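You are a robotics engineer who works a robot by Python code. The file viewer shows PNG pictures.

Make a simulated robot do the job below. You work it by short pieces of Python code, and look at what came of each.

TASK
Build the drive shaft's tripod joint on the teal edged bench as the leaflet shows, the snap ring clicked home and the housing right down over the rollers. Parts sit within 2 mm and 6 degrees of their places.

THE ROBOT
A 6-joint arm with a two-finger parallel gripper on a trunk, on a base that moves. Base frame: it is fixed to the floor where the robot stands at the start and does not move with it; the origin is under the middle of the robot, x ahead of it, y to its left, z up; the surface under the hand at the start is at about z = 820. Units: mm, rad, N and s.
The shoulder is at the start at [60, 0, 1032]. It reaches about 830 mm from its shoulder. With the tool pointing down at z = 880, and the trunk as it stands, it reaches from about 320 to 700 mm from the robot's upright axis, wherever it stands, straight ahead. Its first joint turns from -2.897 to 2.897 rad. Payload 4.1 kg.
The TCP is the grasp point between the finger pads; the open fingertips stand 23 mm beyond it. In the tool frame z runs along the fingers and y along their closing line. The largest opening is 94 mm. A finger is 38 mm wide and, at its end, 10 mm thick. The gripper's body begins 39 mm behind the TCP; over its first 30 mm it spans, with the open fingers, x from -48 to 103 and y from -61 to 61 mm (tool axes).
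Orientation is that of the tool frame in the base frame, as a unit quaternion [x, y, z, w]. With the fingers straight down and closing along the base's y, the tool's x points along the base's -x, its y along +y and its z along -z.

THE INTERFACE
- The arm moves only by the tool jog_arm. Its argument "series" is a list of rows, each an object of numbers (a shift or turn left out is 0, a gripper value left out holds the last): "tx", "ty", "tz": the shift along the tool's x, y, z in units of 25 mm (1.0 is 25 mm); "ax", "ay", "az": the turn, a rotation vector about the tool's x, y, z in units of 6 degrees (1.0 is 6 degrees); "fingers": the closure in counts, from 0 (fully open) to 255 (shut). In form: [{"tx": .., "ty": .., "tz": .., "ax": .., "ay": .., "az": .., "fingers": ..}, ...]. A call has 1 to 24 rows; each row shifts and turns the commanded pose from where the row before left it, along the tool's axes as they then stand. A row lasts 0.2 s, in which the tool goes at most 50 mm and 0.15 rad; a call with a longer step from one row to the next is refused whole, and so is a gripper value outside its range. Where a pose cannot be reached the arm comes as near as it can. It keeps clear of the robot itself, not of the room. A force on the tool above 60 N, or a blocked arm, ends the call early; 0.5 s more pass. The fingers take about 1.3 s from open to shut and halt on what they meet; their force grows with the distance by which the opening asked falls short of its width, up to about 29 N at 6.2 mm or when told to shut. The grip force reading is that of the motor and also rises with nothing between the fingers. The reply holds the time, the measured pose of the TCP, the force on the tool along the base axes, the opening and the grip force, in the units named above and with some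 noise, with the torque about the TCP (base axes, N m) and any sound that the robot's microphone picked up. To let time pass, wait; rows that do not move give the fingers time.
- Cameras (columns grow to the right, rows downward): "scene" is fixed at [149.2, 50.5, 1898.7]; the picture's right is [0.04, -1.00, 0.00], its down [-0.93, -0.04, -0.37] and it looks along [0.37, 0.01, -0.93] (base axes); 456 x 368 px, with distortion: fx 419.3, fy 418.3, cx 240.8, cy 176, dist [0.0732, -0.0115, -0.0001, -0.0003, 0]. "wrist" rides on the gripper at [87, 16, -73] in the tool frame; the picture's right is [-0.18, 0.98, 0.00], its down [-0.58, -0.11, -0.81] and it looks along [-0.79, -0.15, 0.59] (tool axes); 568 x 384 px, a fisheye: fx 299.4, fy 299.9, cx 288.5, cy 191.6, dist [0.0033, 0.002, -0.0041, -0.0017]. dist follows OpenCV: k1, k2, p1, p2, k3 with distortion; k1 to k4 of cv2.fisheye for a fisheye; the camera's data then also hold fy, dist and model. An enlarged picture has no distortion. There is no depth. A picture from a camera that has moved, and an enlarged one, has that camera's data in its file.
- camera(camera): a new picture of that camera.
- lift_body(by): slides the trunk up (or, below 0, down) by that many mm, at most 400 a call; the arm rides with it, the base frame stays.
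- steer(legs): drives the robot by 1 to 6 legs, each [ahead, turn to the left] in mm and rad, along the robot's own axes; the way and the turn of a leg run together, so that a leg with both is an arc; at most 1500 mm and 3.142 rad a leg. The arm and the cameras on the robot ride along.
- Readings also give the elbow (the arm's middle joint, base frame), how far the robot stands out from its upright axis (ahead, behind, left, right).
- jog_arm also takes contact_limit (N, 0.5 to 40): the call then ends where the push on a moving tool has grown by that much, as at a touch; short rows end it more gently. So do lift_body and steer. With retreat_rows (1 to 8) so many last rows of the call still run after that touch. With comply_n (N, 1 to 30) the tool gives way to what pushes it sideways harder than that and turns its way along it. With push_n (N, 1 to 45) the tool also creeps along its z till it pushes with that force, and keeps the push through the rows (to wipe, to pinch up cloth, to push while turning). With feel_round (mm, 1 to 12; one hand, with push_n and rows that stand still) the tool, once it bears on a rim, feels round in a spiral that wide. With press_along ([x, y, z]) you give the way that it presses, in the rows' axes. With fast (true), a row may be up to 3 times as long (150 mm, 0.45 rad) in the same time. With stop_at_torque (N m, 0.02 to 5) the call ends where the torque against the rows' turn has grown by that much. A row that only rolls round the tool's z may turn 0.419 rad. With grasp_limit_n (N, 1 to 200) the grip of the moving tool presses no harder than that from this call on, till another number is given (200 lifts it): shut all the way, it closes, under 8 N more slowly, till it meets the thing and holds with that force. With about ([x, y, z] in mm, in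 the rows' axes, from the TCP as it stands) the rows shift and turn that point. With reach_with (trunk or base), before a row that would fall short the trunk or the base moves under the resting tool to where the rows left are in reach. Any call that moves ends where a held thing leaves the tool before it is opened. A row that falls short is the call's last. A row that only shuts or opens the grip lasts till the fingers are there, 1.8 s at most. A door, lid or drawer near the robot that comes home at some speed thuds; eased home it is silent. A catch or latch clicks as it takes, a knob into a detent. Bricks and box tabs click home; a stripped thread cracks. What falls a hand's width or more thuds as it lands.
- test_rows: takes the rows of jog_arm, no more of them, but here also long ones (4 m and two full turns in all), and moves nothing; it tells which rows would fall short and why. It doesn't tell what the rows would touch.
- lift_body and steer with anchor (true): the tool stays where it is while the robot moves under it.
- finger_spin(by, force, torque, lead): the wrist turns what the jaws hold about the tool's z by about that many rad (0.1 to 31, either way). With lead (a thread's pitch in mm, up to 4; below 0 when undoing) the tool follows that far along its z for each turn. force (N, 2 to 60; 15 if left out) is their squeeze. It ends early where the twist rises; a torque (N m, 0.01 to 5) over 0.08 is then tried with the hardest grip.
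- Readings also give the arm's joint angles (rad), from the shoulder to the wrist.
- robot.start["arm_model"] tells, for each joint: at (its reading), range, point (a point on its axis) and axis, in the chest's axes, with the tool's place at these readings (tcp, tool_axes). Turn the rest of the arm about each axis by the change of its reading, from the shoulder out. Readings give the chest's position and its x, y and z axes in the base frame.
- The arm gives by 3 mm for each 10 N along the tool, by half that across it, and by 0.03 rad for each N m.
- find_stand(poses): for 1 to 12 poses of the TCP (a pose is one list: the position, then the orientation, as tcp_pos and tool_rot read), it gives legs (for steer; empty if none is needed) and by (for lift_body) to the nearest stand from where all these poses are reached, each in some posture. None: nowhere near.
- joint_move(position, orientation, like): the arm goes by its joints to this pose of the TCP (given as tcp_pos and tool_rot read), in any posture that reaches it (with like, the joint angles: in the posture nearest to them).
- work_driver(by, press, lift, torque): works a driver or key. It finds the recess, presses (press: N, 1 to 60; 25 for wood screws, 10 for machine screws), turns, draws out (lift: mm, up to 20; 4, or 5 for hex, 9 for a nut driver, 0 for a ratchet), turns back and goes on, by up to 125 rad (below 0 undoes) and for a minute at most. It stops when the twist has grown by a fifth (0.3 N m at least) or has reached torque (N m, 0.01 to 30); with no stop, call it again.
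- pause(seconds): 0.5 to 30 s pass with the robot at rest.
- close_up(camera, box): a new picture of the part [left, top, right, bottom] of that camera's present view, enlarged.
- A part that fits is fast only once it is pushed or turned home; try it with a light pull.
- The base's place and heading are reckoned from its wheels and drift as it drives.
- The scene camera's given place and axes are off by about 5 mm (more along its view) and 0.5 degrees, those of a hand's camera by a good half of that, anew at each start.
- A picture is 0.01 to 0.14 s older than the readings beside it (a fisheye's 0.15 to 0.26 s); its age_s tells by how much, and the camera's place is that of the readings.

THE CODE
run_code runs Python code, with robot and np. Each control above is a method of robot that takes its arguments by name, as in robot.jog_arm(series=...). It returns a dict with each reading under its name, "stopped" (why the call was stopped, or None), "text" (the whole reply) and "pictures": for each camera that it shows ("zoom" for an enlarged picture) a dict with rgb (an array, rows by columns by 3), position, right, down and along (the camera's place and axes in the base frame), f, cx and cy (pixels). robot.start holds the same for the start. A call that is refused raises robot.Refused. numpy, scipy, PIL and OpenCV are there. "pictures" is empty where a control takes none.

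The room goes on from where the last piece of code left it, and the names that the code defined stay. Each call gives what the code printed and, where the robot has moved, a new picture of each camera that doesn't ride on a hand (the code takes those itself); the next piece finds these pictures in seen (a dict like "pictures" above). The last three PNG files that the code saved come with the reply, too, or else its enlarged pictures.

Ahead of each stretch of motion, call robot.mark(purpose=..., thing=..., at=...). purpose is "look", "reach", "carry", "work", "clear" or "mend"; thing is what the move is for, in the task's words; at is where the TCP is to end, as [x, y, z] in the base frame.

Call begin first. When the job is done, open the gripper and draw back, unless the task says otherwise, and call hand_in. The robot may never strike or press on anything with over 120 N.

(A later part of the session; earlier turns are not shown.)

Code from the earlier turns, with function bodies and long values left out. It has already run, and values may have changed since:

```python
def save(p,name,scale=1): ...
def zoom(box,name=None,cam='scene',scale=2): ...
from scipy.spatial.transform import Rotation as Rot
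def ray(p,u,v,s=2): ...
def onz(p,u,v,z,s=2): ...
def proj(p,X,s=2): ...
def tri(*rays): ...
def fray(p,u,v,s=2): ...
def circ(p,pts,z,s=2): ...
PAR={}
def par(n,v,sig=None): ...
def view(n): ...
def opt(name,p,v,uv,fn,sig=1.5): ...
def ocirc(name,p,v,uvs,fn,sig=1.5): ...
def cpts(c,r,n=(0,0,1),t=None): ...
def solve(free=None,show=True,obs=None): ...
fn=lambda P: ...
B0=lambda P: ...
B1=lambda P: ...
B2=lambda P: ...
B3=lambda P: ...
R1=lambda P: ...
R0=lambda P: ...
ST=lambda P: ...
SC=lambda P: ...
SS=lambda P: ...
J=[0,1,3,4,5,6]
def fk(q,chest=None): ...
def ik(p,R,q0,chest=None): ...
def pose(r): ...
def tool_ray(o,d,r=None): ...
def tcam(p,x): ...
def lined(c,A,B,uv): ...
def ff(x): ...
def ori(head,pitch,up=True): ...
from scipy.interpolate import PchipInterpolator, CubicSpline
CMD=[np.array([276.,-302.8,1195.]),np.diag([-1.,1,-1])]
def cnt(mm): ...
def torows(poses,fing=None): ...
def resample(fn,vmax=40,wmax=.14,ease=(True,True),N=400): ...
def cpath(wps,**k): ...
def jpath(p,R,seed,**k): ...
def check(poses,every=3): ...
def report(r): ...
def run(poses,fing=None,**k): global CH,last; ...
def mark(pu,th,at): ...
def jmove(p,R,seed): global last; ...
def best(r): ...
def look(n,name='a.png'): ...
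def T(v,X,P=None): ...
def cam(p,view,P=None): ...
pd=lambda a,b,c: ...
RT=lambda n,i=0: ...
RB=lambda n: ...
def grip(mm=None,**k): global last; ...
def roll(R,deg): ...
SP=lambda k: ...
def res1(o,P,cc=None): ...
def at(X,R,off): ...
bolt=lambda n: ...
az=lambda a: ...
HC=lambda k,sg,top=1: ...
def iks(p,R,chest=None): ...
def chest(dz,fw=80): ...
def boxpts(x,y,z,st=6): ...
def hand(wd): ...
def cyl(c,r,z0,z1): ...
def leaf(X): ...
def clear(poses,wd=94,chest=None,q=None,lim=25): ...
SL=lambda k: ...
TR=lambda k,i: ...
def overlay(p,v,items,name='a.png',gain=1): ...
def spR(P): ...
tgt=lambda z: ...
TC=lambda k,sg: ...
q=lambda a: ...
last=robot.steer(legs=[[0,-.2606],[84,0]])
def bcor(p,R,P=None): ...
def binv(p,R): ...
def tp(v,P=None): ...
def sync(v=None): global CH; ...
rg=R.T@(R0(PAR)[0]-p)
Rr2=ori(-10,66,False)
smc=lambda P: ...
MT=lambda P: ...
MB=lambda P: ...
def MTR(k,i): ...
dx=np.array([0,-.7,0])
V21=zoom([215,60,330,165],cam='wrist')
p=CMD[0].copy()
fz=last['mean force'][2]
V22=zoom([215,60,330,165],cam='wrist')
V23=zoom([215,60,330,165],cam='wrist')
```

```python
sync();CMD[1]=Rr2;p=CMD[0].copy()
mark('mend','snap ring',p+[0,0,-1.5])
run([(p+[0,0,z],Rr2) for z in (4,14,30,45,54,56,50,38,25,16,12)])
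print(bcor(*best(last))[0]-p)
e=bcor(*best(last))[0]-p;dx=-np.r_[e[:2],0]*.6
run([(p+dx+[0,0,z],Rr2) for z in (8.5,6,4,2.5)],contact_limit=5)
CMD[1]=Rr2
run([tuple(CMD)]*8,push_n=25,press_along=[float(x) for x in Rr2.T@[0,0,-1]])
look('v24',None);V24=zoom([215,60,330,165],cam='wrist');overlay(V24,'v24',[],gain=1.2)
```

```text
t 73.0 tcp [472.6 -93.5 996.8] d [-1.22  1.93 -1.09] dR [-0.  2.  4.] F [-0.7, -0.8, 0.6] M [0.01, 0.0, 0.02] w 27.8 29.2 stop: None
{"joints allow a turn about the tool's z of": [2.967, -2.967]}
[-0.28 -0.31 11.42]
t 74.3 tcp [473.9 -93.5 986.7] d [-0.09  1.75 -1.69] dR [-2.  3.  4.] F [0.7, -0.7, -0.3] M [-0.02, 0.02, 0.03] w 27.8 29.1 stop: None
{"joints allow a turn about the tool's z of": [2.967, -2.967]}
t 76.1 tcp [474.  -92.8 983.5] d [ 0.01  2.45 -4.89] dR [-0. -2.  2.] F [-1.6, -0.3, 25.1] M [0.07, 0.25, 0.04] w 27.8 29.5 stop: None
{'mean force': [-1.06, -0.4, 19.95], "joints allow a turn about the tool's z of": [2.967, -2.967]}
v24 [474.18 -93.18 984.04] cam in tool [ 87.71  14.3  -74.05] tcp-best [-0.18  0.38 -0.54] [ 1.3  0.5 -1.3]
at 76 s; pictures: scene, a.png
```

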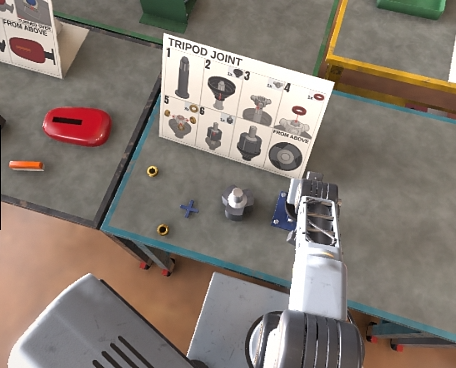

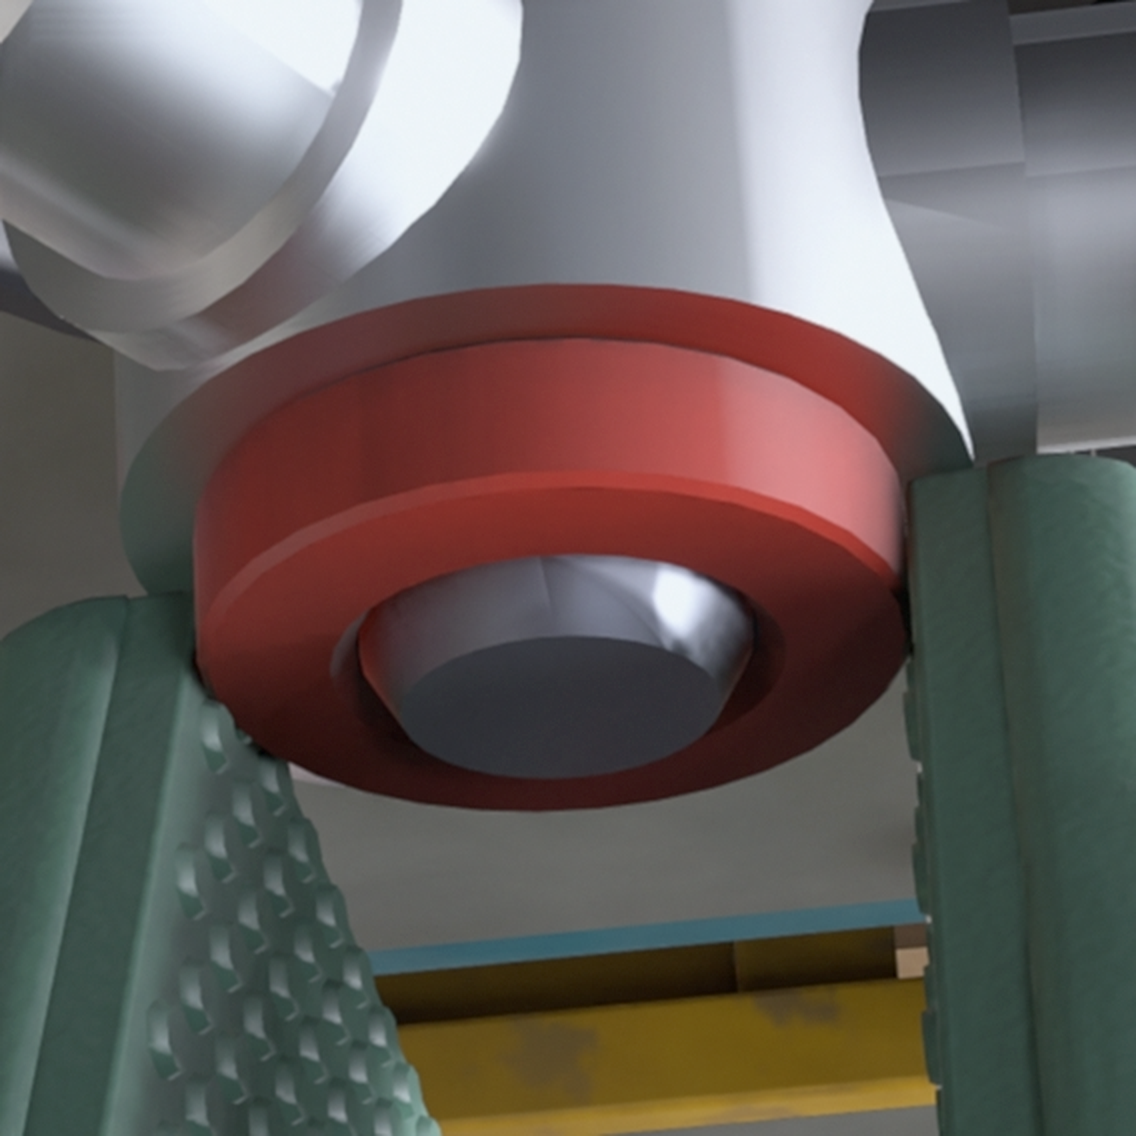

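```python
CMD[1]=Rr2;p=CMD[0].copy();z0=best(last)[0]
mark('mend','snap ring',p+[0,0,2])
run([(p+[0,0,5],Rr2),(p+[0,0,9.2],Rr2),(p+[0,0,9.2],Rr2)],[None,None,cnt(34)])
print(best(last)[0]-z0)
t=(p+[.5,-.1,11.2],Rr2)
run([t]*3,[None,None,255]);print(best(last)[0]-z0)
look('v25',None);V25=zoom([215,60,330,165],cam='wrist');overlay(V25,'v25',[],'b.png',gain=1.2)
if 26<last['width']<30:
    run([tuple(CMD)]*7,push_n=22,press_along=[float(x) for x in Rr2.T@[0,0,-1]]);print(best(last)[0]-z0)
look('v26',None);V26=zoom([215,60,330,165],cam='wrist');overlay(V26,'v26',[],gain=1.2)
```

```text
t 77.5 tcp [475.1 -92.1 983.5] d [ 1.1  0.7 -9.2] dR [ 0. -2. -1.] F [2.0, 3.7, -0.3] M [0.05, -0.06, -0.06] w 37.2 14.3 stop: None
{"joints allow a turn about the tool's z of": [2.967, -2.967]}
[ 0.78  1.28 -0.99]
t 78.3 tcp [473.4 -93.4 986.3] d [-1.1 -0.5 -8.4] dR [-0. -2.  0.] F [-0.3, 0.6, -0.2] M [-0.01, -0.02, -0.02] w 32.4 0.0 stop: stopped in row 2: the held thing left the tool; the commanded pose is now the measured one
{'mean force': [-0.09, 0.18, 0.19], "joints allow a turn about the tool's z of": [2.967, -2.967], 'stopped in row 2': 'the held thing left the tool; the commanded pose is now the measured one'}
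[-0.    0.32  1.54]
v25 [474.18 -92.86 985.58] cam in tool [ 87.14  14.54 -73.86] tcp-best [-0.78 -0.54  0.72] [ 0.4 -1.  -2.5]
v26 [474.18 -92.86 985.58] cam in tool [ 87.14  14.54 -73.86] tcp-best [-0.78 -0.54  0.72] [ 0.4 -1.  -2.5]
at 78 s; pictures: scene, b.png, a.png
```

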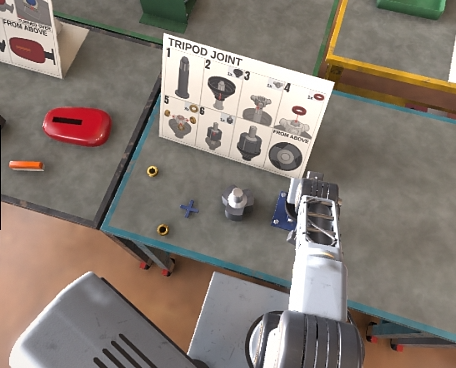

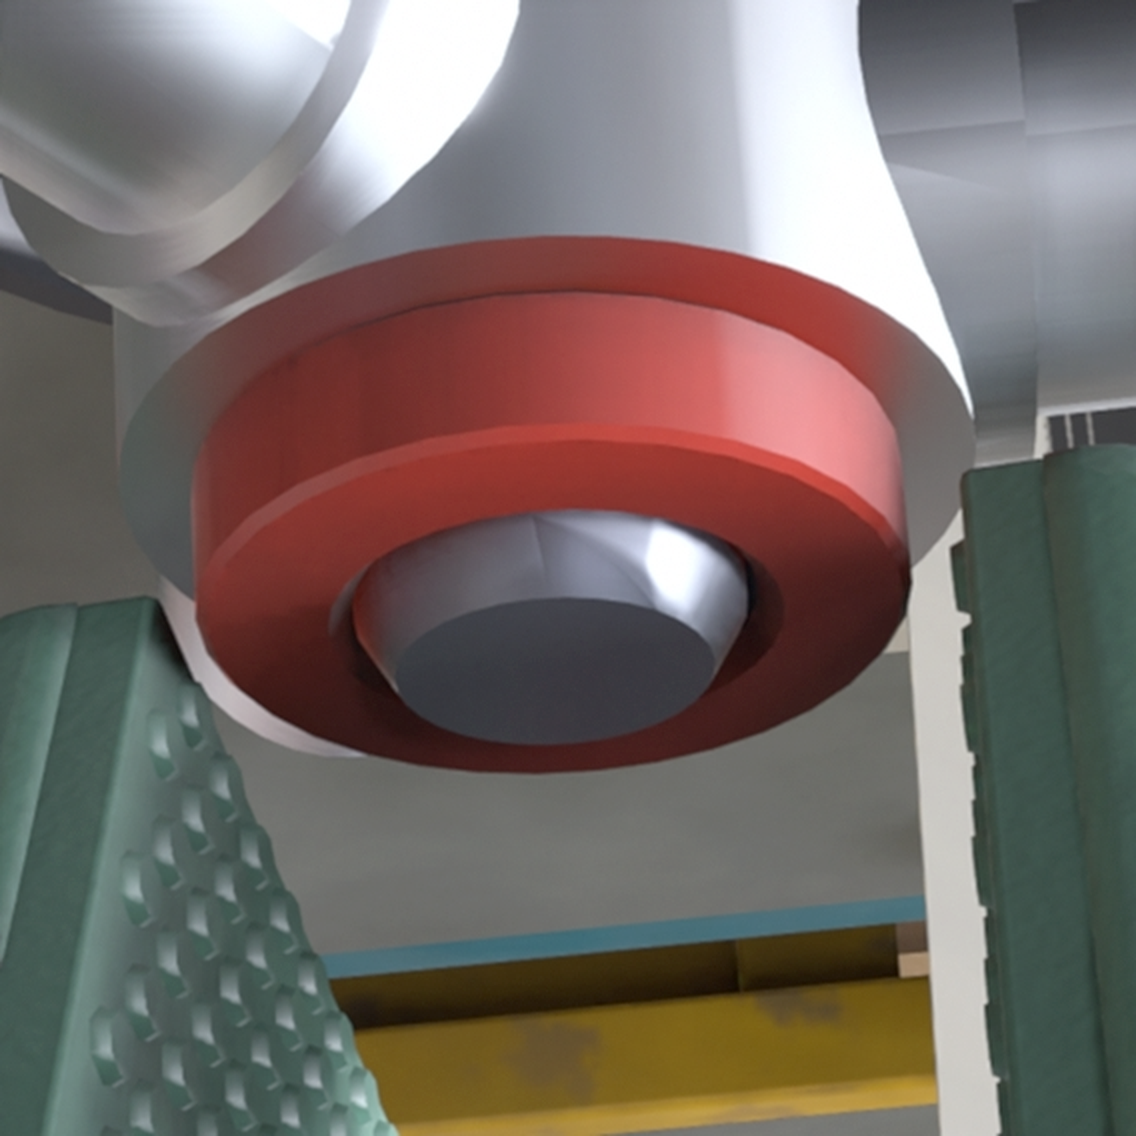

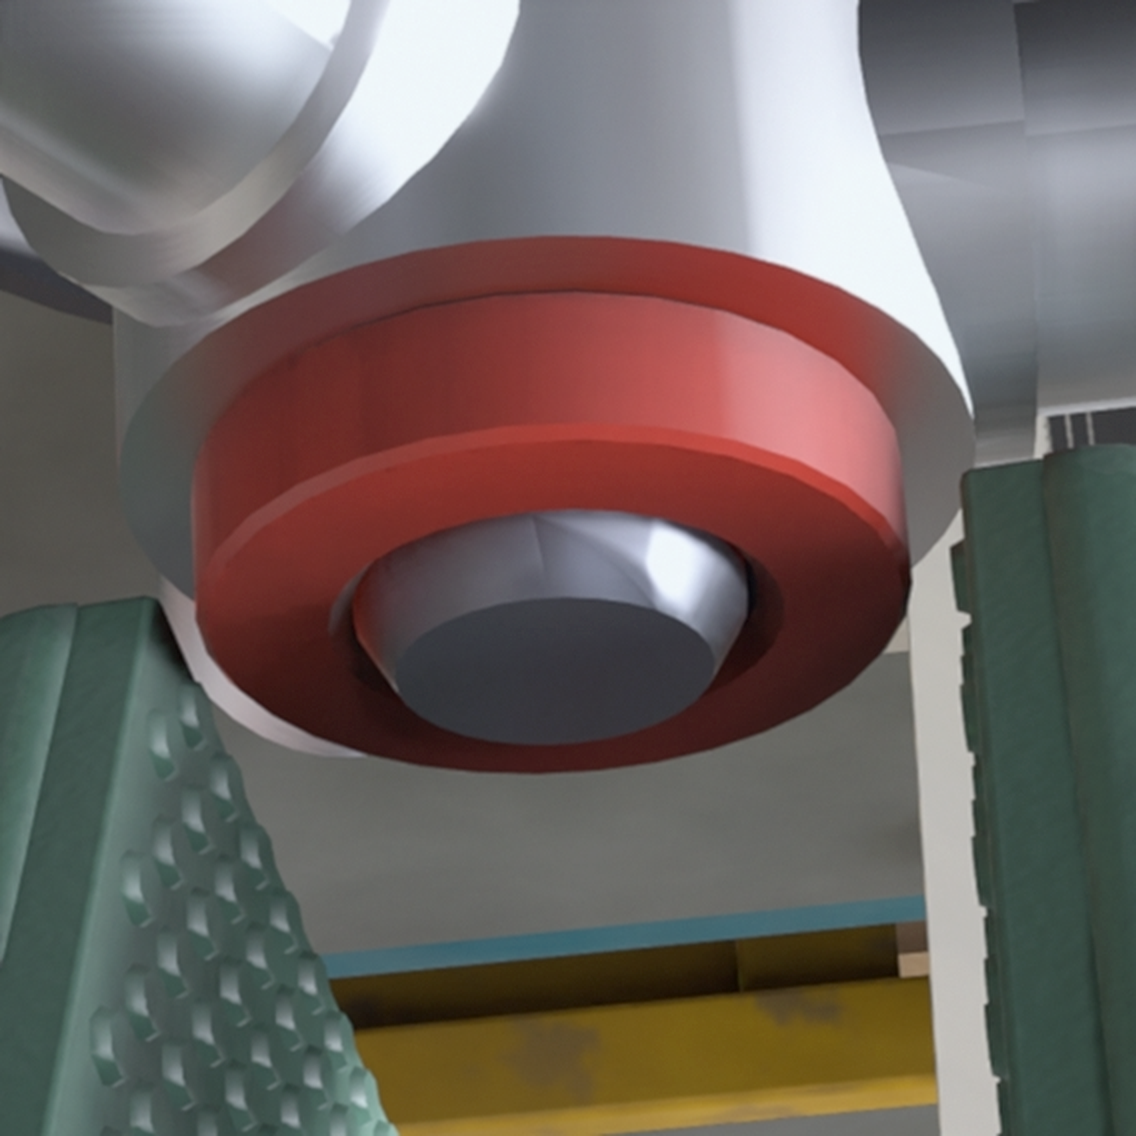

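```python
sync();grip()
if 26<last['width']<30:
    run([tuple(CMD)]*7,push_n=22,press_along=[float(x) for x in Rr2.T@[0,0,-1]]);print(best(last)[0]-z0)
look('v26',None);V26=zoom([215,60,330,165],cam='wrist');overlay(V26,'v26',[],gain=1.2)
```

```text
t 79.1 tcp [473.4 -93.3 986.3] d [-1.49  1.12  0.72] dR [ 0. -1. -3.] F [-0.1, -0.4, 0.9] M [0.01, 0.0, 0.01] w 27.4 29.2 stop: None
{'mean force': [0.12, -0.31, 0.03], "joints allow a turn about the tool's z of": [2.967, -2.967]}
t 80.7 tcp [474.2 -93.4 983.3] d [-0.69  1.02 -2.28] dR [ 0. -3. -2.] F [-2.5, -0.4, 19.9] M [0.0, 0.18, 0.04] w 27.5 29.3 stop: None
{'mean force': [-1.37, -0.2, 18.06], "joints allow a turn about the tool's z of": [2.967, -2.967], 'heard': 'snap'}
[-0.4  -1.27 -0.1 ]
v26 [473.79 -94.45 983.94] cam in tool [ 86.74  15.6  -73.71] tcp-best [ 0.41  1.05 -0.64] [ 1.3  0.4 -2.5]
at 81 s; pictures: scene, a.png
```

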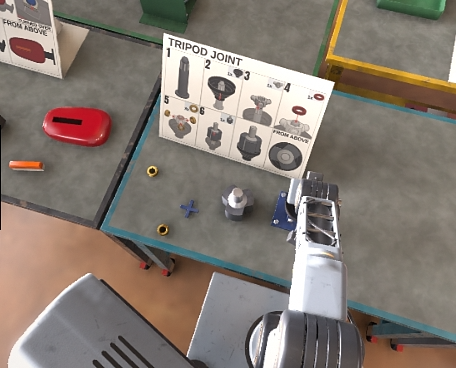

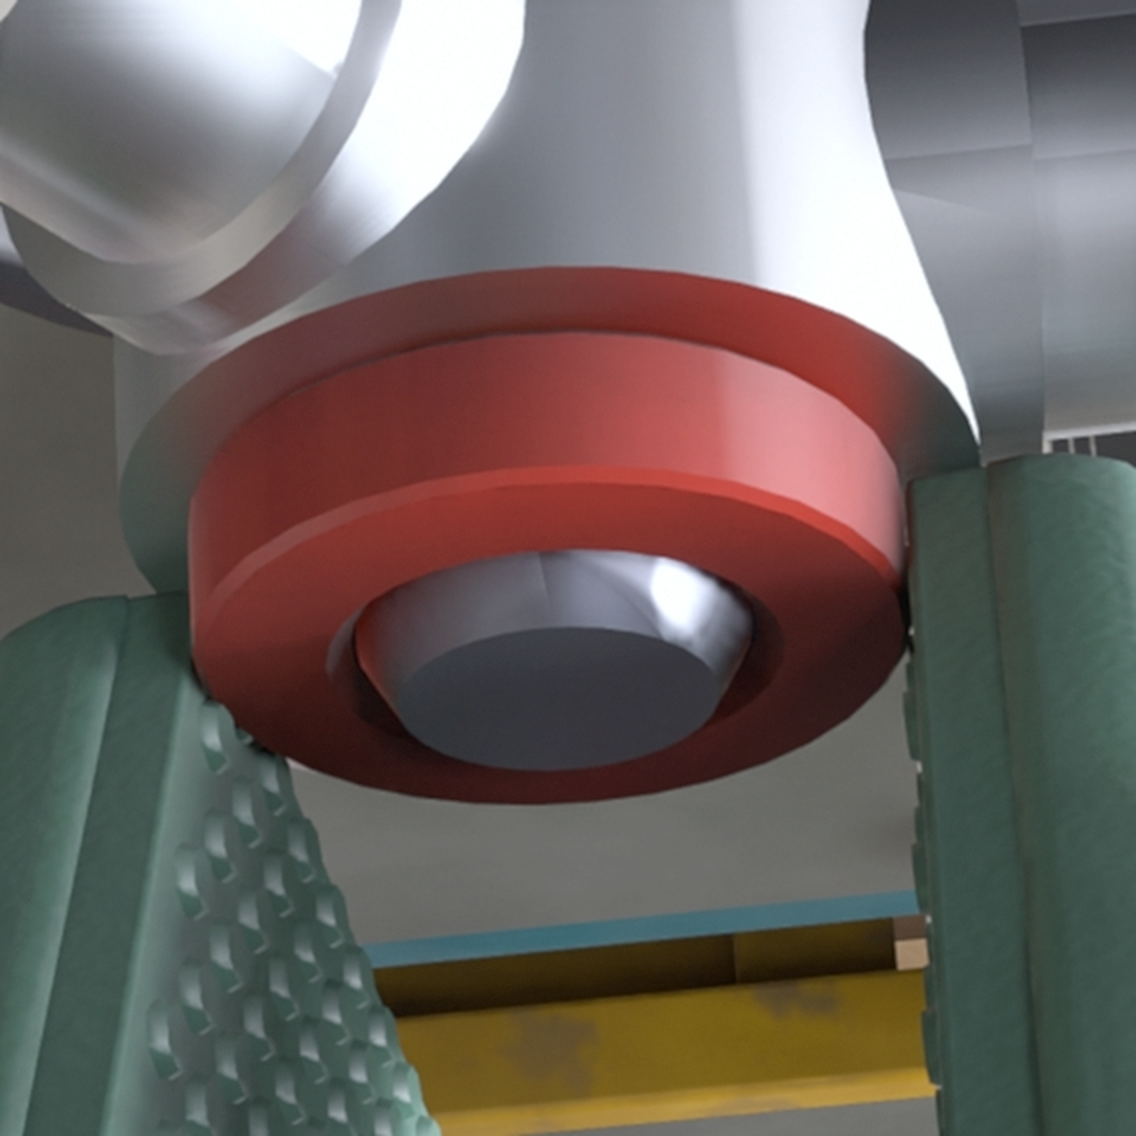

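```python
CMD[1]=Rr2;p=CMD[0].copy();mark('work','snap ring',p)
run([(p+[0,0,z],Rr2) for z in (2.5,5,6.5,6.5,6.5,6.5)]);print(best(last)[0]-z0)
fz=last['mean force'][2]
if fz>-1.5 and 'heard' not in last:
    dz=6.5+(fz+2.3)*.37
    run([(p+[0,0,dz],Rr2)]*5);print(dz,best(last)[0]-z0)
look('v27',None);V27=zoom([215,60,330,165],cam='wrist');overlay(V27,'v27',[],gain=1.2)
```

```text
t 82.0 tcp [474.3 -93.4 983.3] d [ 0.1  0.  -6.5] dR [-0. -2.  0.] F [-0.7, -0.1, 4.8] M [0.0, 0.04, 0.01] w 27.5 28.9 stop: None
{'mean force': [-1.04, -0.27, 4.25], "joints allow a turn about the tool's z of": [2.967, -2.967]}
[ 0.18 -0.06 -1.3 ]
t 83.1 tcp [474.3 -93.4 983.3] d [ 0.1   0.   -8.92] dR [-0.  0.  3.] F [-0.7, -0.7, -0.2] M [0.02, -0.04, 0.03] w 27.5 29.0 stop: None
{'mean force': [-0.2, -0.63, -0.22], "joints allow a turn about the tool's z of": [2.967, -2.967]}
8.9235 [ 0.19 -0.03 -1.25]
v27 [474.37 -93.21 982.79] cam in tool [ 88.19  14.99 -74.04] tcp-best [-0.07 -0.19  0.51] [-0.5  0.2  0.1]
at 83 s; pictures: scene, a.png
```

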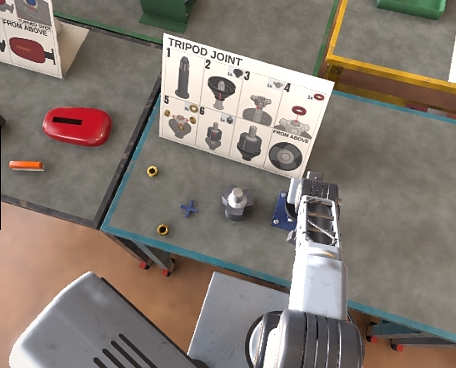

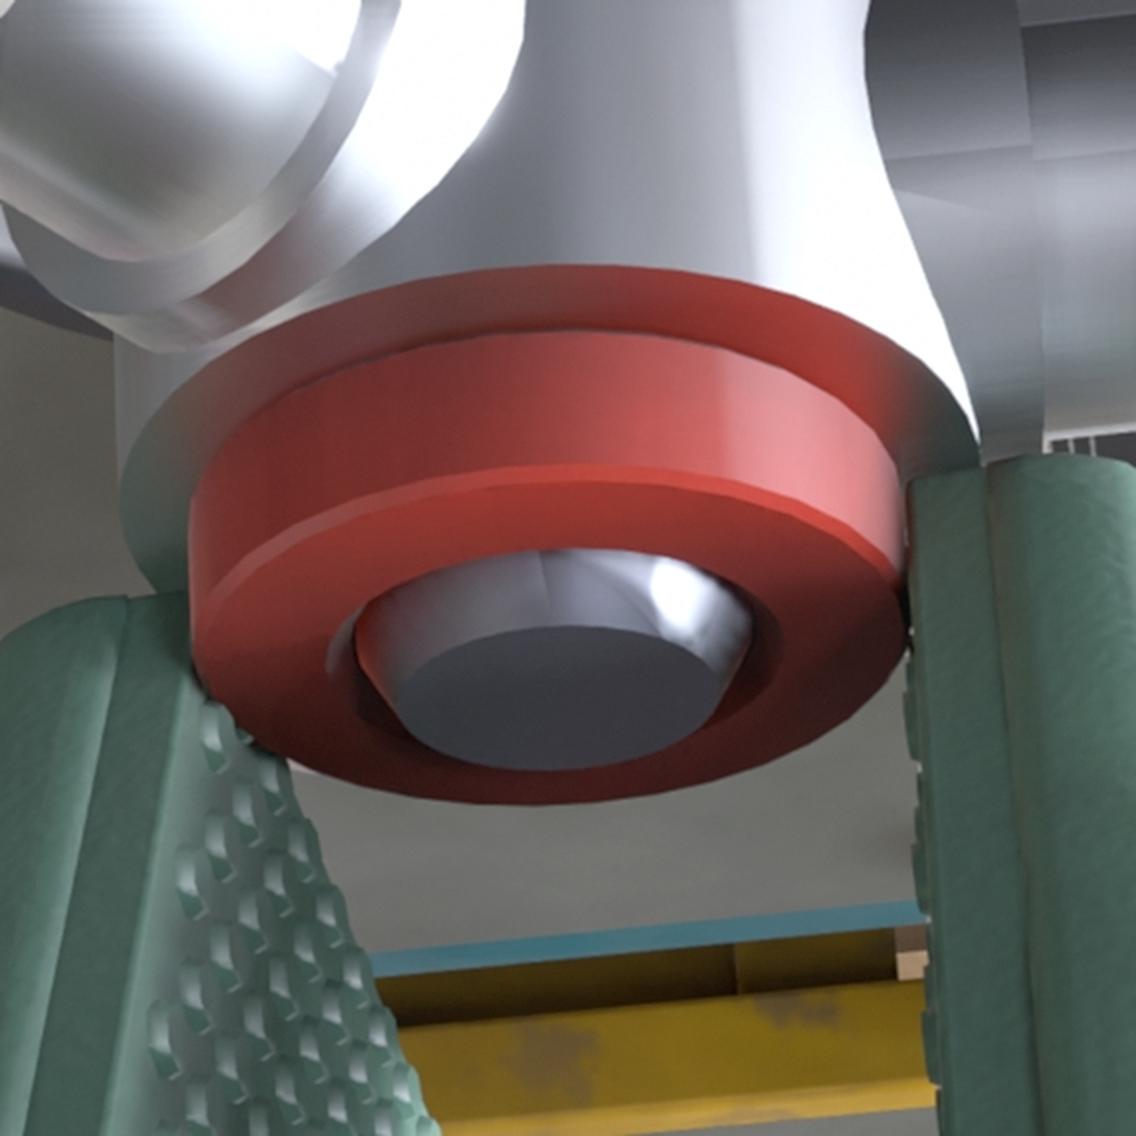

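```python
run([(CMD[0]+[0,0,1.0],Rr2)]*4);print(best(last)[0]-z0)
look('v28',None);V28=zoom([215,60,330,165],cam='wrist');overlay(V28,'v28',[],gain=1.2)
```

```text
t 84.0 tcp [474.6 -94.2 986. ] d [ 0.4  -0.8  -7.22] dR [-0.  0.  3.] F [0.1, 0.9, 0.1] M [0.01, -0.02, -0.04] w 27.5 28.9 stop: None
{'mean force': [-0.25, 0.05, 0.11], "joints allow a turn about the tool's z of": [2.967, -2.967], 'heard': 'pop'}
[ 0.47 -0.33  1.54]
v28 [474.65 -93.51 985.58] cam in tool [ 87.62  14.44 -74.09] tcp-best [-0.05 -0.69  0.42] [-0.9  0.9  1.5]
at 84 s; pictures: scene, a.png
```

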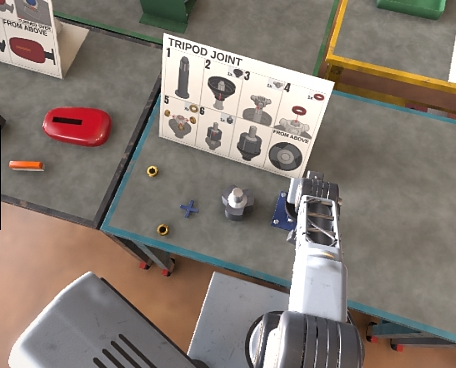

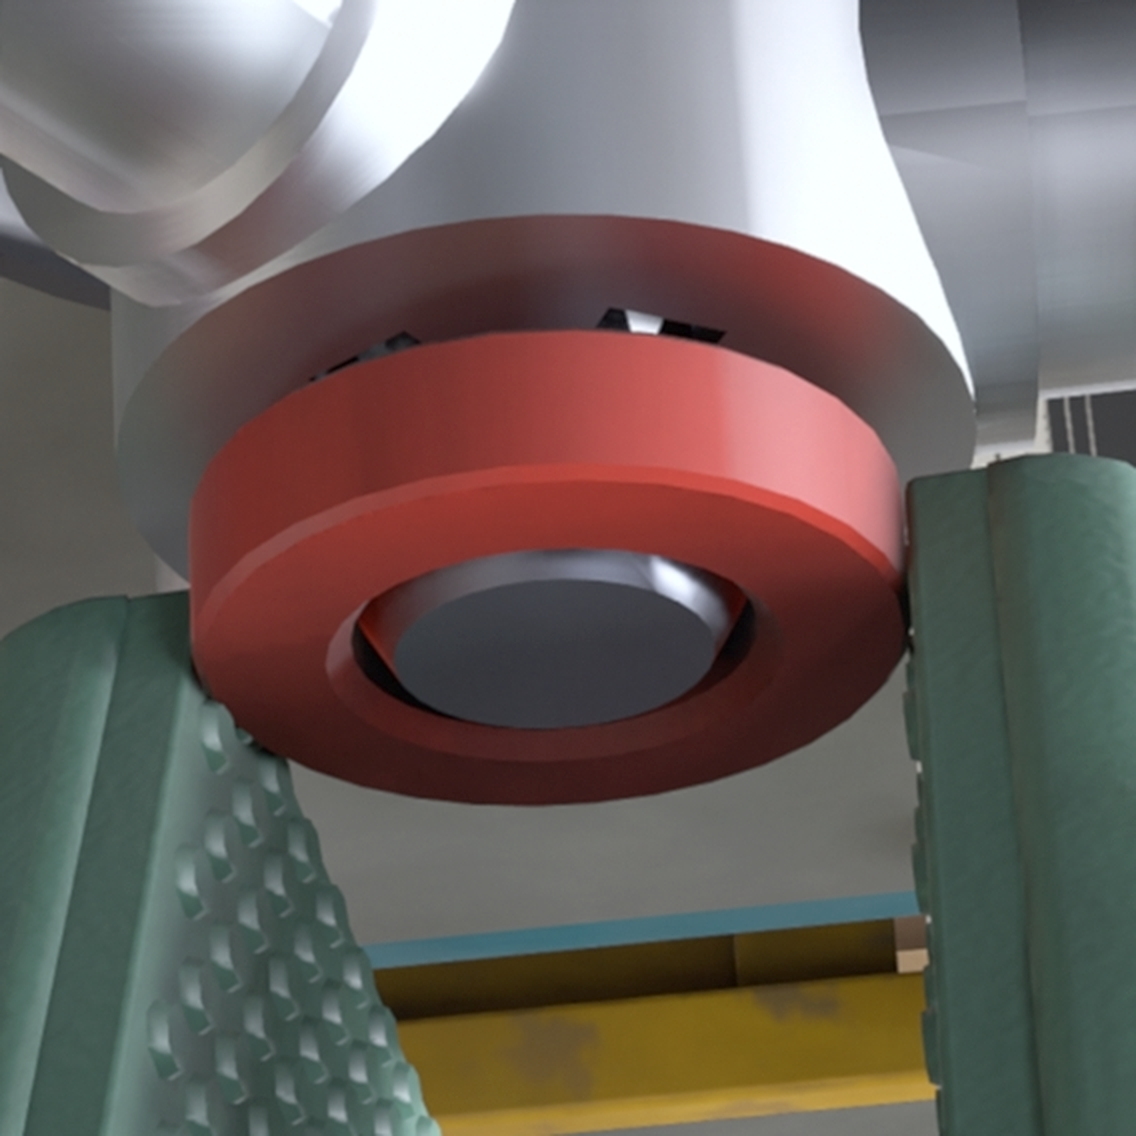

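```python
sync();CMD[1]=Rr2;p=CMD[0].copy();dn=[float(x) for x in Rr2.T@[0,0,-1]]
mark('mend','snap ring',p+[0,0,3.5])
run([(p+[0,0,z],Rr2) for z in (5,17,29,34,32,22,12,7)])
run([(p+[0,0,z],Rr2) for z in (4,1.5,-.3,-1.3)],contact_limit=7);print(best(last)[0]-z0)
if not last['stopped']:
    grip(38)
    run([(p+[.3,0,4],Rr2),(p+[.6,0,6.5],Rr2),(p+[.6,0,6.5],Rr2),(p+[.6,0,6.5],Rr2)],[None,None,None,cnt(19.5)]);print(best(last)[0]-z0)
look('v29',None);V29=zoom([215,60,330,165],cam='wrist');overlay(V29,'v29',[],gain=1.2)
```

```text
t 86.0 tcp [473.7 -93.2 992.8] d [-1.66  1.87  0.22] dR [-0.  0.  3.] F [0.4, -0.6, -0.8] M [-0.03, 0.03, -0.02] w 27.5 29.4 stop: None
{"joints allow a turn about the tool's z of": [2.967, -2.967]}
t 87.1 tcp [475.6 -93.6 984.6] d [0.24 1.47 0.32] dR [-0.  0.  3.] F [0.8, -0.2, 2.1] M [-0.02, 0.02, 0.01] w 27.5 29.1 stop: None
{"joints allow a turn about the tool's z of": [2.967, -2.967]}
[0.73 0.23 0.  ]
t 87.8 tcp [475.4 -93.5 984.5] d [0.04 1.57 0.22] dR [-0.  0.  3.] F [0.0, 0.1, 1.4] M [-0.01, -0.03, 0.01] w 37.7 0.0 stop: None
{'mean force': [0.17, 0.15, 0.66], "joints allow a turn about the tool's z of": [2.967, -2.967]}
t 89.5 tcp [474.5 -92.9 992.5] d [-1.46  2.17  0.42] dR [-0.  0.  3.] F [-1.1, 0.1, -0.5] M [-0.03, 0.0, 0.0] w 19.8 0.1 stop: None
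{'mean force': [-0.06, -0.07, -0.12], "joints allow a turn about the tool's z of": [2.967, -2.967]}
[1.08 0.68 8.02]
v29 [475.26 -92.5  992.06] cam in tool [ 86.65  15.09 -74.47] tcp-best [-0.76 -0.4   0.44] [-0.   0.9  0. ]
at 90 s; pictures: scene, a.png
```

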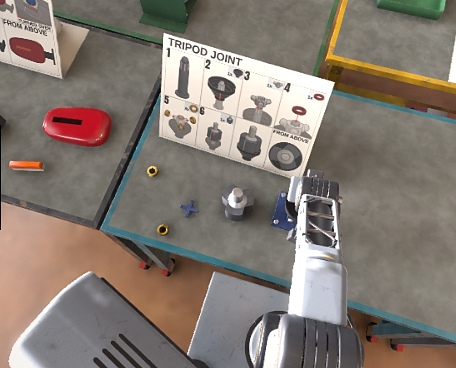

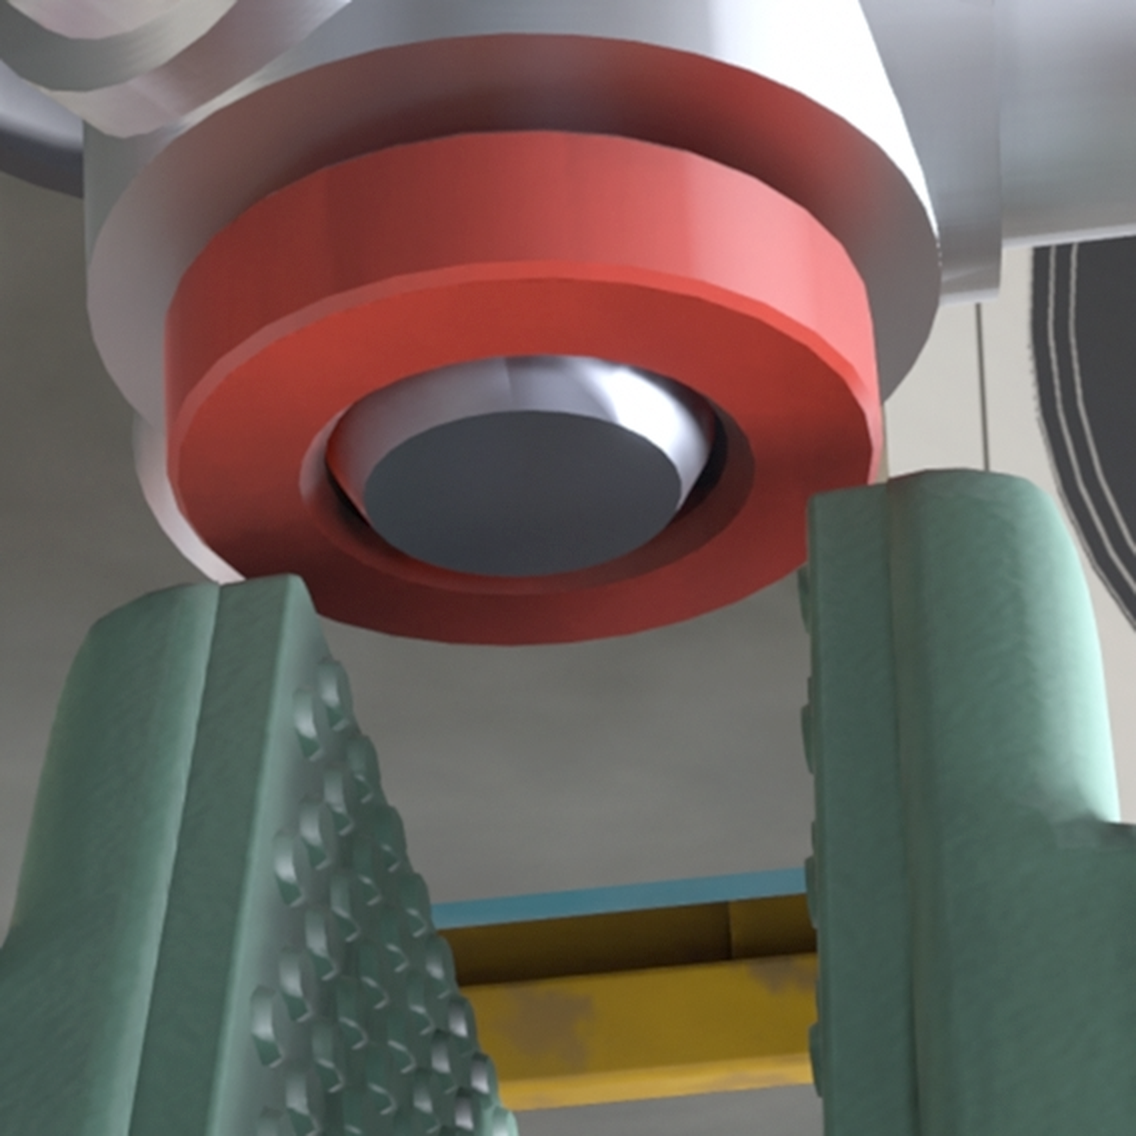

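```python
t=(CMD[0]+[-.5,-.7,0],Rr2);mark('work','snap ring',t[0]+[0,0,-3])
run([t]*8,push_n=35,press_along=dn);print(best(last)[0]-z0)
look('v30',None);V30=zoom([215,60,330,165],cam='wrist');overlay(V30,'v30',[],gain=1.2)
```

```text
t 91.3 tcp [474.5 -94.4 989.7] d [-0.96  1.37 -2.38] dR [-0. -8. -2.] F [-1.1, 0.5, 33.3] M [0.1, 0.3, -0.05] w 19.7 0.1 stop: None
{'mean force': [-1.35, 0.02, 30.03], "joints allow a turn about the tool's z of": [2.967, -2.967], 'heard': 'snap'}
[ 0.62 -0.69  6.06]
v30 [474.8  -93.87 990.1 ] cam in tool [ 88.02  14.91 -73.22] tcp-best [-0.3  -0.53 -0.4 ] [-0.   0.2 -2. ]
at 91 s; pictures: scene, a.png
```

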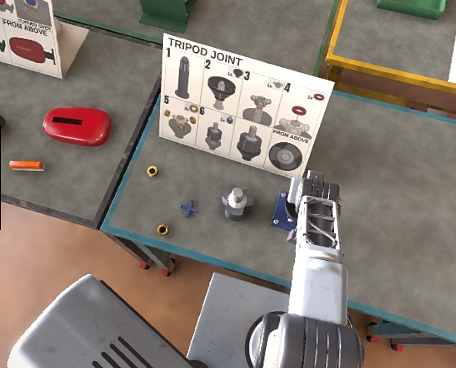

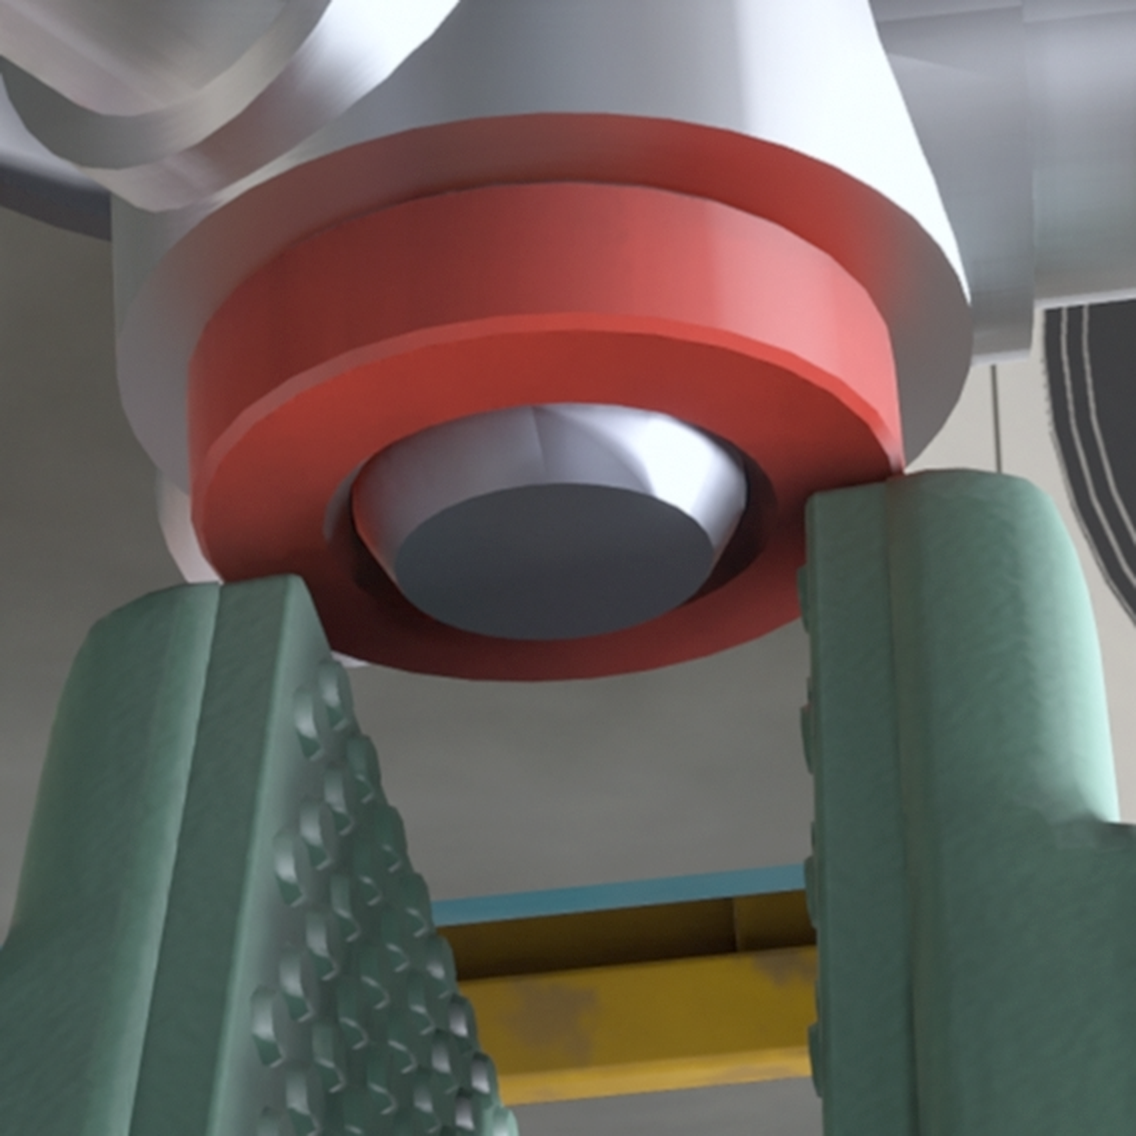

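```python
CMD[1]=Rr2;p=CMD[0].copy()
run([(p+[0,0,z],Rr2) for z in (6,11.5,13.8,13.8)],[None,None,None,cnt(36)]);e=(best(last)[0]+pose(last)[0])/2-z0;print(e)
t=(CMD[0]+[.3-e[0],(-.3-e[1])*.5,2.7-e[2]],Rr2)
run([t]*2);print(best(last)[0]-z0)
grip(grasp_limit_n=12)
look('v31',None);V31=zoom([215,60,330,165],cam='wrist');overlay(V31,'v31',[],'b.png',gain=1.2)
run([(CMD[0]+[0,0,z],Rr2) for z in (.7,1.4,1.4,1.4,1.4)]);print(best(last)[0]-z0)
look('v32',None);V32=zoom([215,60,330,165],cam='wrist');overlay(V32,'v32',[],gain=1.2)
```

```text
t 92.6 tcp [473.9 -93.3 989.9] d [ -0.6   1.1 -13.6] dR [-0. -2.  0.] F [1.3, -0.9, -1.0] M [-0.02, -0.01, 0.06] w 35.9 0.1 stop: None
{"joints allow a turn about the tool's z of": [2.967, -2.967]}
[-0.27 -0.15  5.44]
t 93.1 tcp [475.5 -93.6 985.4] d [  0.43   0.88 -15.36] dR [-0. -2.  0.] F [-0.3, 0.0, 0.1] M [0.01, 0.02, 0.01] w 35.9 0.1 stop: None
{"joints allow a turn about the tool's z of": [2.967, -2.967]}
[ 1.11 -0.03  1.54]
t 94.4 tcp [475.6 -93.5 985.6] d [  0.53   0.98 -15.16] dR [ 0. -2. -1.] F [1.0, 3.6, 0.9] M [0.05, -0.02, 0.02] w 28.4 10.7 stop: None
{'mean force': [0.37, 1.38, 0.04], "joints allow a turn about the tool's z of": [2.967, -2.967]}
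v31 [475.46 -93.28 985.95] cam in tool [ 87.64  14.62 -74.78] tcp-best [ 0.14 -0.22 -0.35] [-1.1  1.6 -1.1]
t 95.5 tcp [475.6 -93.5 985.5] d [  0.53   0.98 -16.66] dR [ 2. -4. -1.] F [-0.1, 3.6, -2.2] M [0.06, -0.04, 0.0] w 28.4 11.2 stop: None
{'mean force': [0.54, 3.46, -2.47], "joints allow a turn about the tool's z of": [2.967, -2.967]}
[ 1.11 -0.12  1.76]
v32 [475.29 -93.3  985.8 ] cam in tool [ 87.48  14.68 -74.84] tcp-best [ 0.31 -0.2  -0.3 ] [-0.4 -1.5 -0.3]
at 96 s; pictures: scene, b.png, a.png
```

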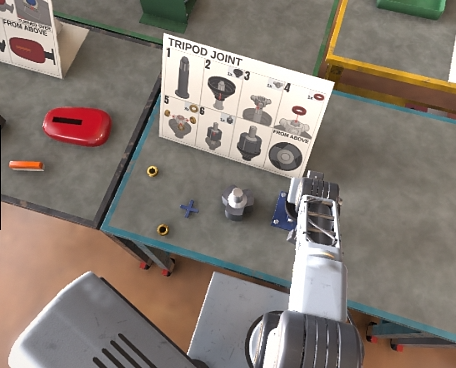

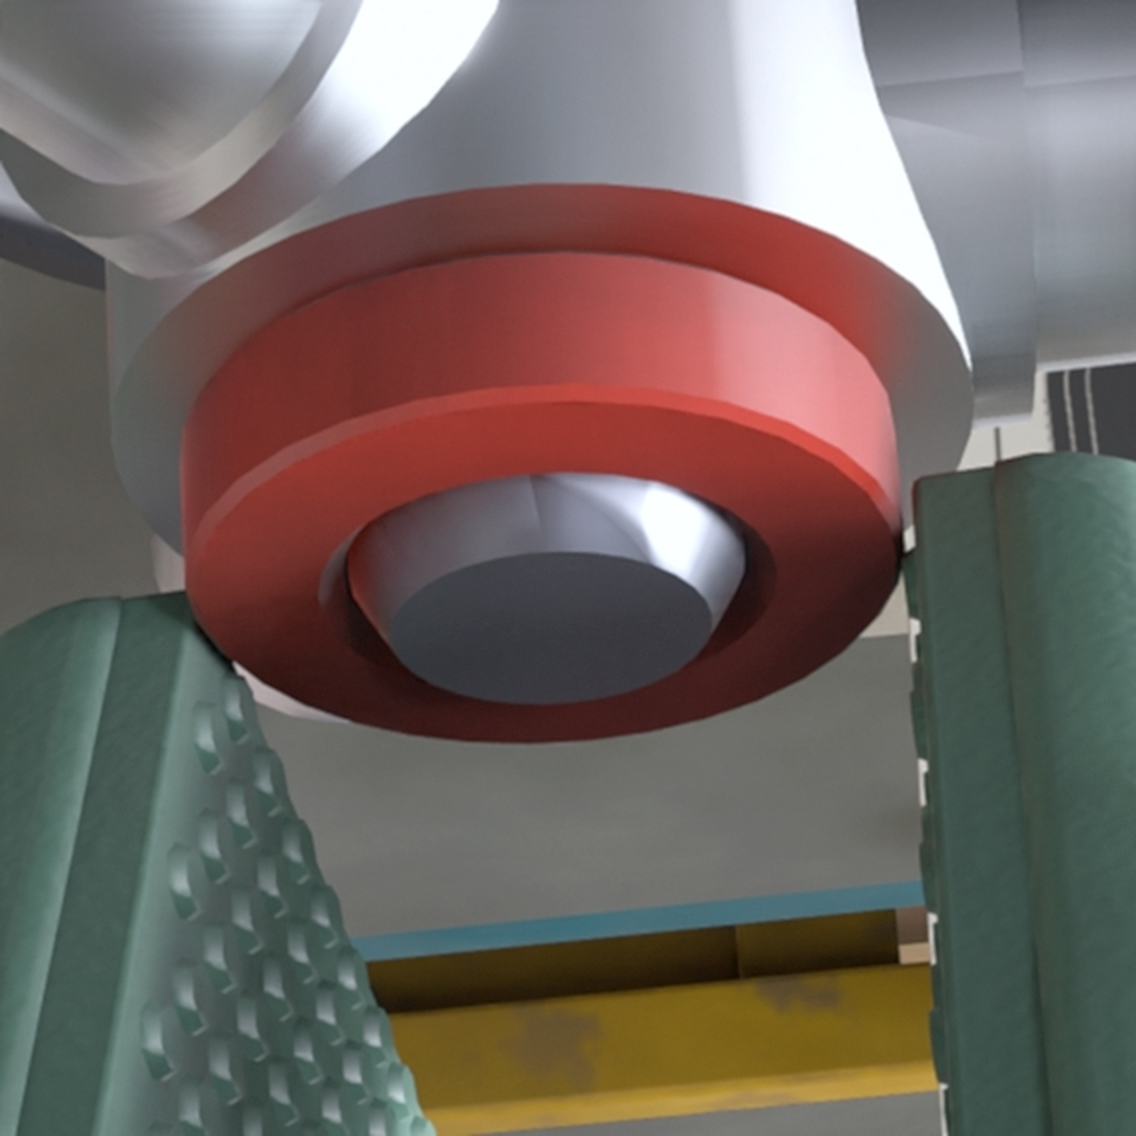

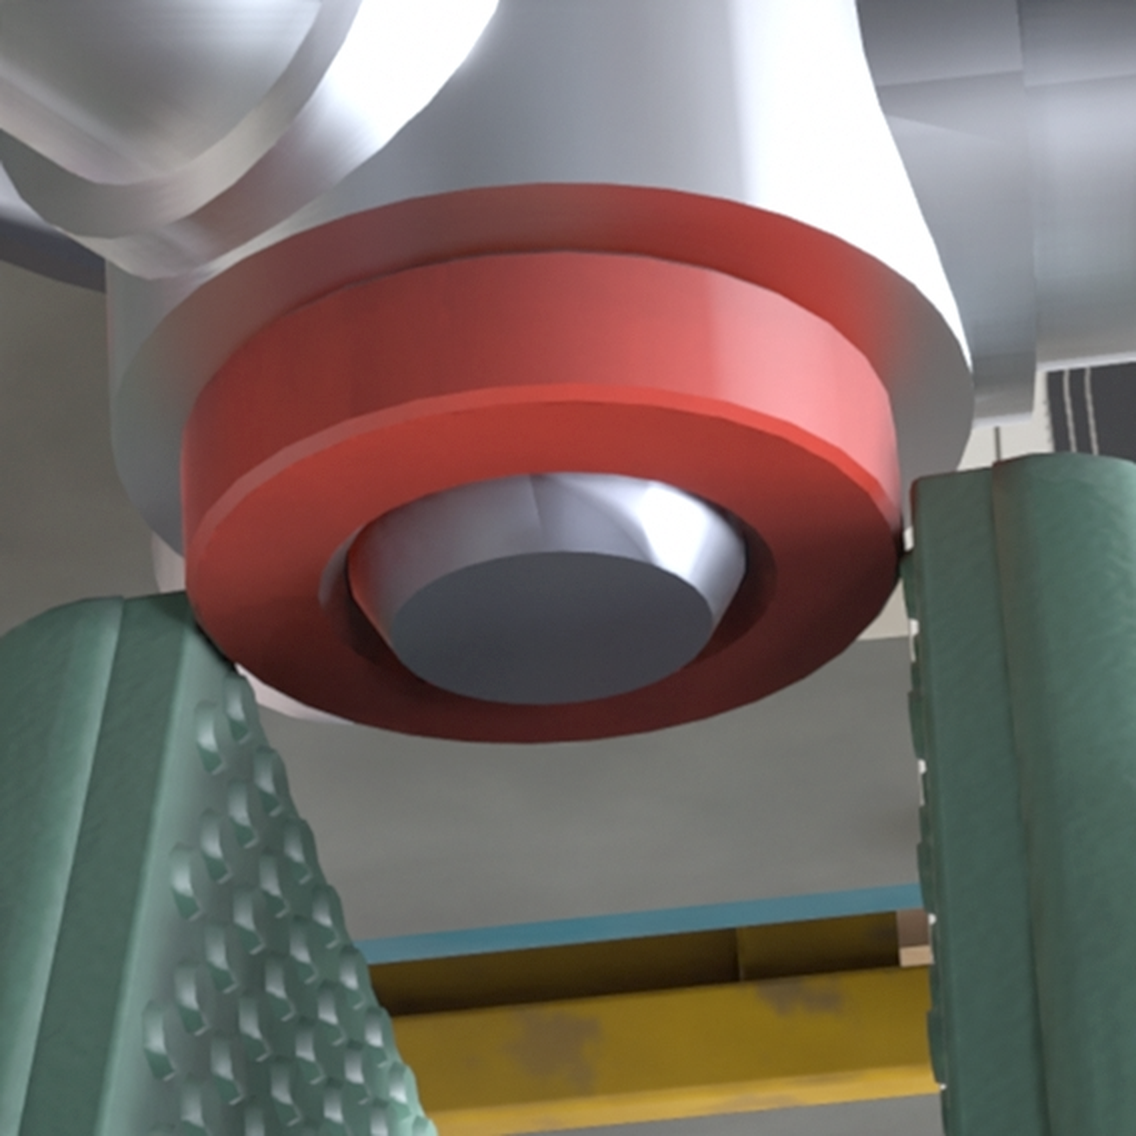

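```python
def qpath(qs,**k):
    Q=np.array([ik(*CMD,last['joint angles'])[0]]+list(qs));W=[fk(q)[:2] for q in Q]
    d=[max(np.linalg.norm(W[i+1][0]-W[i][0])/40,np.linalg.norm(Rot.from_matrix(W[i][1].T@W[i+1][1]).as_rotvec())/.14,1e-3) for i in range(len(W)-1)]
    t=np.r_[0,np.cumsum(d)];S=PchipInterpolator(t/t[-1],Q)
    return resample(lambda s:fk(S(s))[:2],**k)
def q7(v): return np.array([v[0],v[1],0,v[2],v[3],v[4],v[5]],float)
def IK(t,seed):
    q,e=ik(*t,q7(seed));assert e<.01,e;return q
sync();ro=np.array([-15.4,0,19.4]);Tz=PAR['T'][0]
RC=ori(42,35);cC=np.r_[PAR['rC'],Tz+6]
qn=np.array(last['joint angles'])[J]
qs=[IK((CMD[0]+[5,-8,32],CMD[1]),qn),q7([.2,.3,1.95,.4,.4,.75]),IK(at([790,-215,875],ori(25,42),ro),[.1,1,1.2,1.1,.7,1.3]),IK(at(cC+[0,0,22]-6*az(42),RC,ro),[.06,1.26,.86,1.2,.87,1.33])]
P=qpath(qs,vmax=42,wmax=.147);check(P,2);clear(P,46,lim=50)
clear([at(cC,RC,ro)],46,q=qs[-1],lim=60)
```

```text
0  [ 478.  -99. 1006.] cam [ 363.  -61. 1030.] wr [ 408.  -87. 1168.] q [-0.07 -0.17  2.4   0.01  0.5  -0.02] 0.08
2  [ 515. -133. 1049.] cam [ 407.  -75. 1063.] wr [ 429. -117. 1203.] q [ 0.01 -0.14  2.26  0.09  0.51  0.04] 0.06
4  [ 539. -165. 1047.] cam [ 447.  -84. 1064.] wr [ 449. -146. 1198.] q [ 0.08 -0.05  2.18  0.16  0.48  0.2 ] 0.08
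6  [ 556. -192. 1029.] cam [ 486.  -94. 1057.] wr [ 466. -173. 1181.] q [0.14 0.06 2.11 0.23 0.44 0.38] 0.09
8  [ 573. -215. 1007.] cam [ 527. -109. 1049.] wr [ 485. -197. 1159.] q [0.18 0.17 2.05 0.3  0.42 0.56] 0.09
10  [ 598. -232.  985.] cam [ 575. -125. 1043.] wr [ 508. -217. 1137.] q [0.2  0.29 1.96 0.39 0.4  0.74] 0.09
12  [ 632. -239.  971.] cam [ 629. -142. 1046.] wr [ 538. -232. 1120.] q [0.2  0.41 1.84 0.51 0.41 0.91] 0.08
14  [ 664. -241.  958.] cam [ 676. -161. 1051.] wr [ 566. -243. 1105.] q [0.2  0.51 1.73 0.64 0.44 1.07] 0.08
16  [ 698. -239.  944.] cam [ 719. -185. 1053.] wr [ 593. -254. 1086.] q [0.19 0.63 1.6  0.78 0.49 1.23] 0.08
18  [ 735. -234.  928.] cam [ 760. -210. 1047.] wr [ 624. -264. 1062.] q [0.18 0.76 1.45 0.93 0.55 1.38] 0.08
20  [ 786. -217.  900.] cam [ 807. -227. 1021.] wr [ 667. -272. 1018.] q [0.16 0.97 1.21 1.11 0.67 1.48] 0.14
22  [ 818. -150.  875.] cam [ 832. -163.  997.] wr [ 708. -241.  979.] q [0.09 1.14 1.   1.2  0.84 1.34] 0.09
23  [ 822. -136.  871.] cam [ 834. -150.  993.] wr [ 714. -233.  973.] q [0.07 1.16 0.97 1.21 0.87 1.31] 0.03
clear {('fing', 'shaft'): (16.1, 0), ('fing', 'spider'): (21.9, 0), ('cam', 'leaf'): (14.9, 15), ('fing', 'table'): (23.4, 23), ('body', 'table'): (35.2, 23), ('fore', 'leaf'): (27.1, 23)}
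clear {('fing', 'table'): (1.4, 0), ('body', 'table'): (13.2, 0), ('fore', 'leaf'): (22.2, 0)}
at 96 s; pictures: none, as the robot has not moved
```

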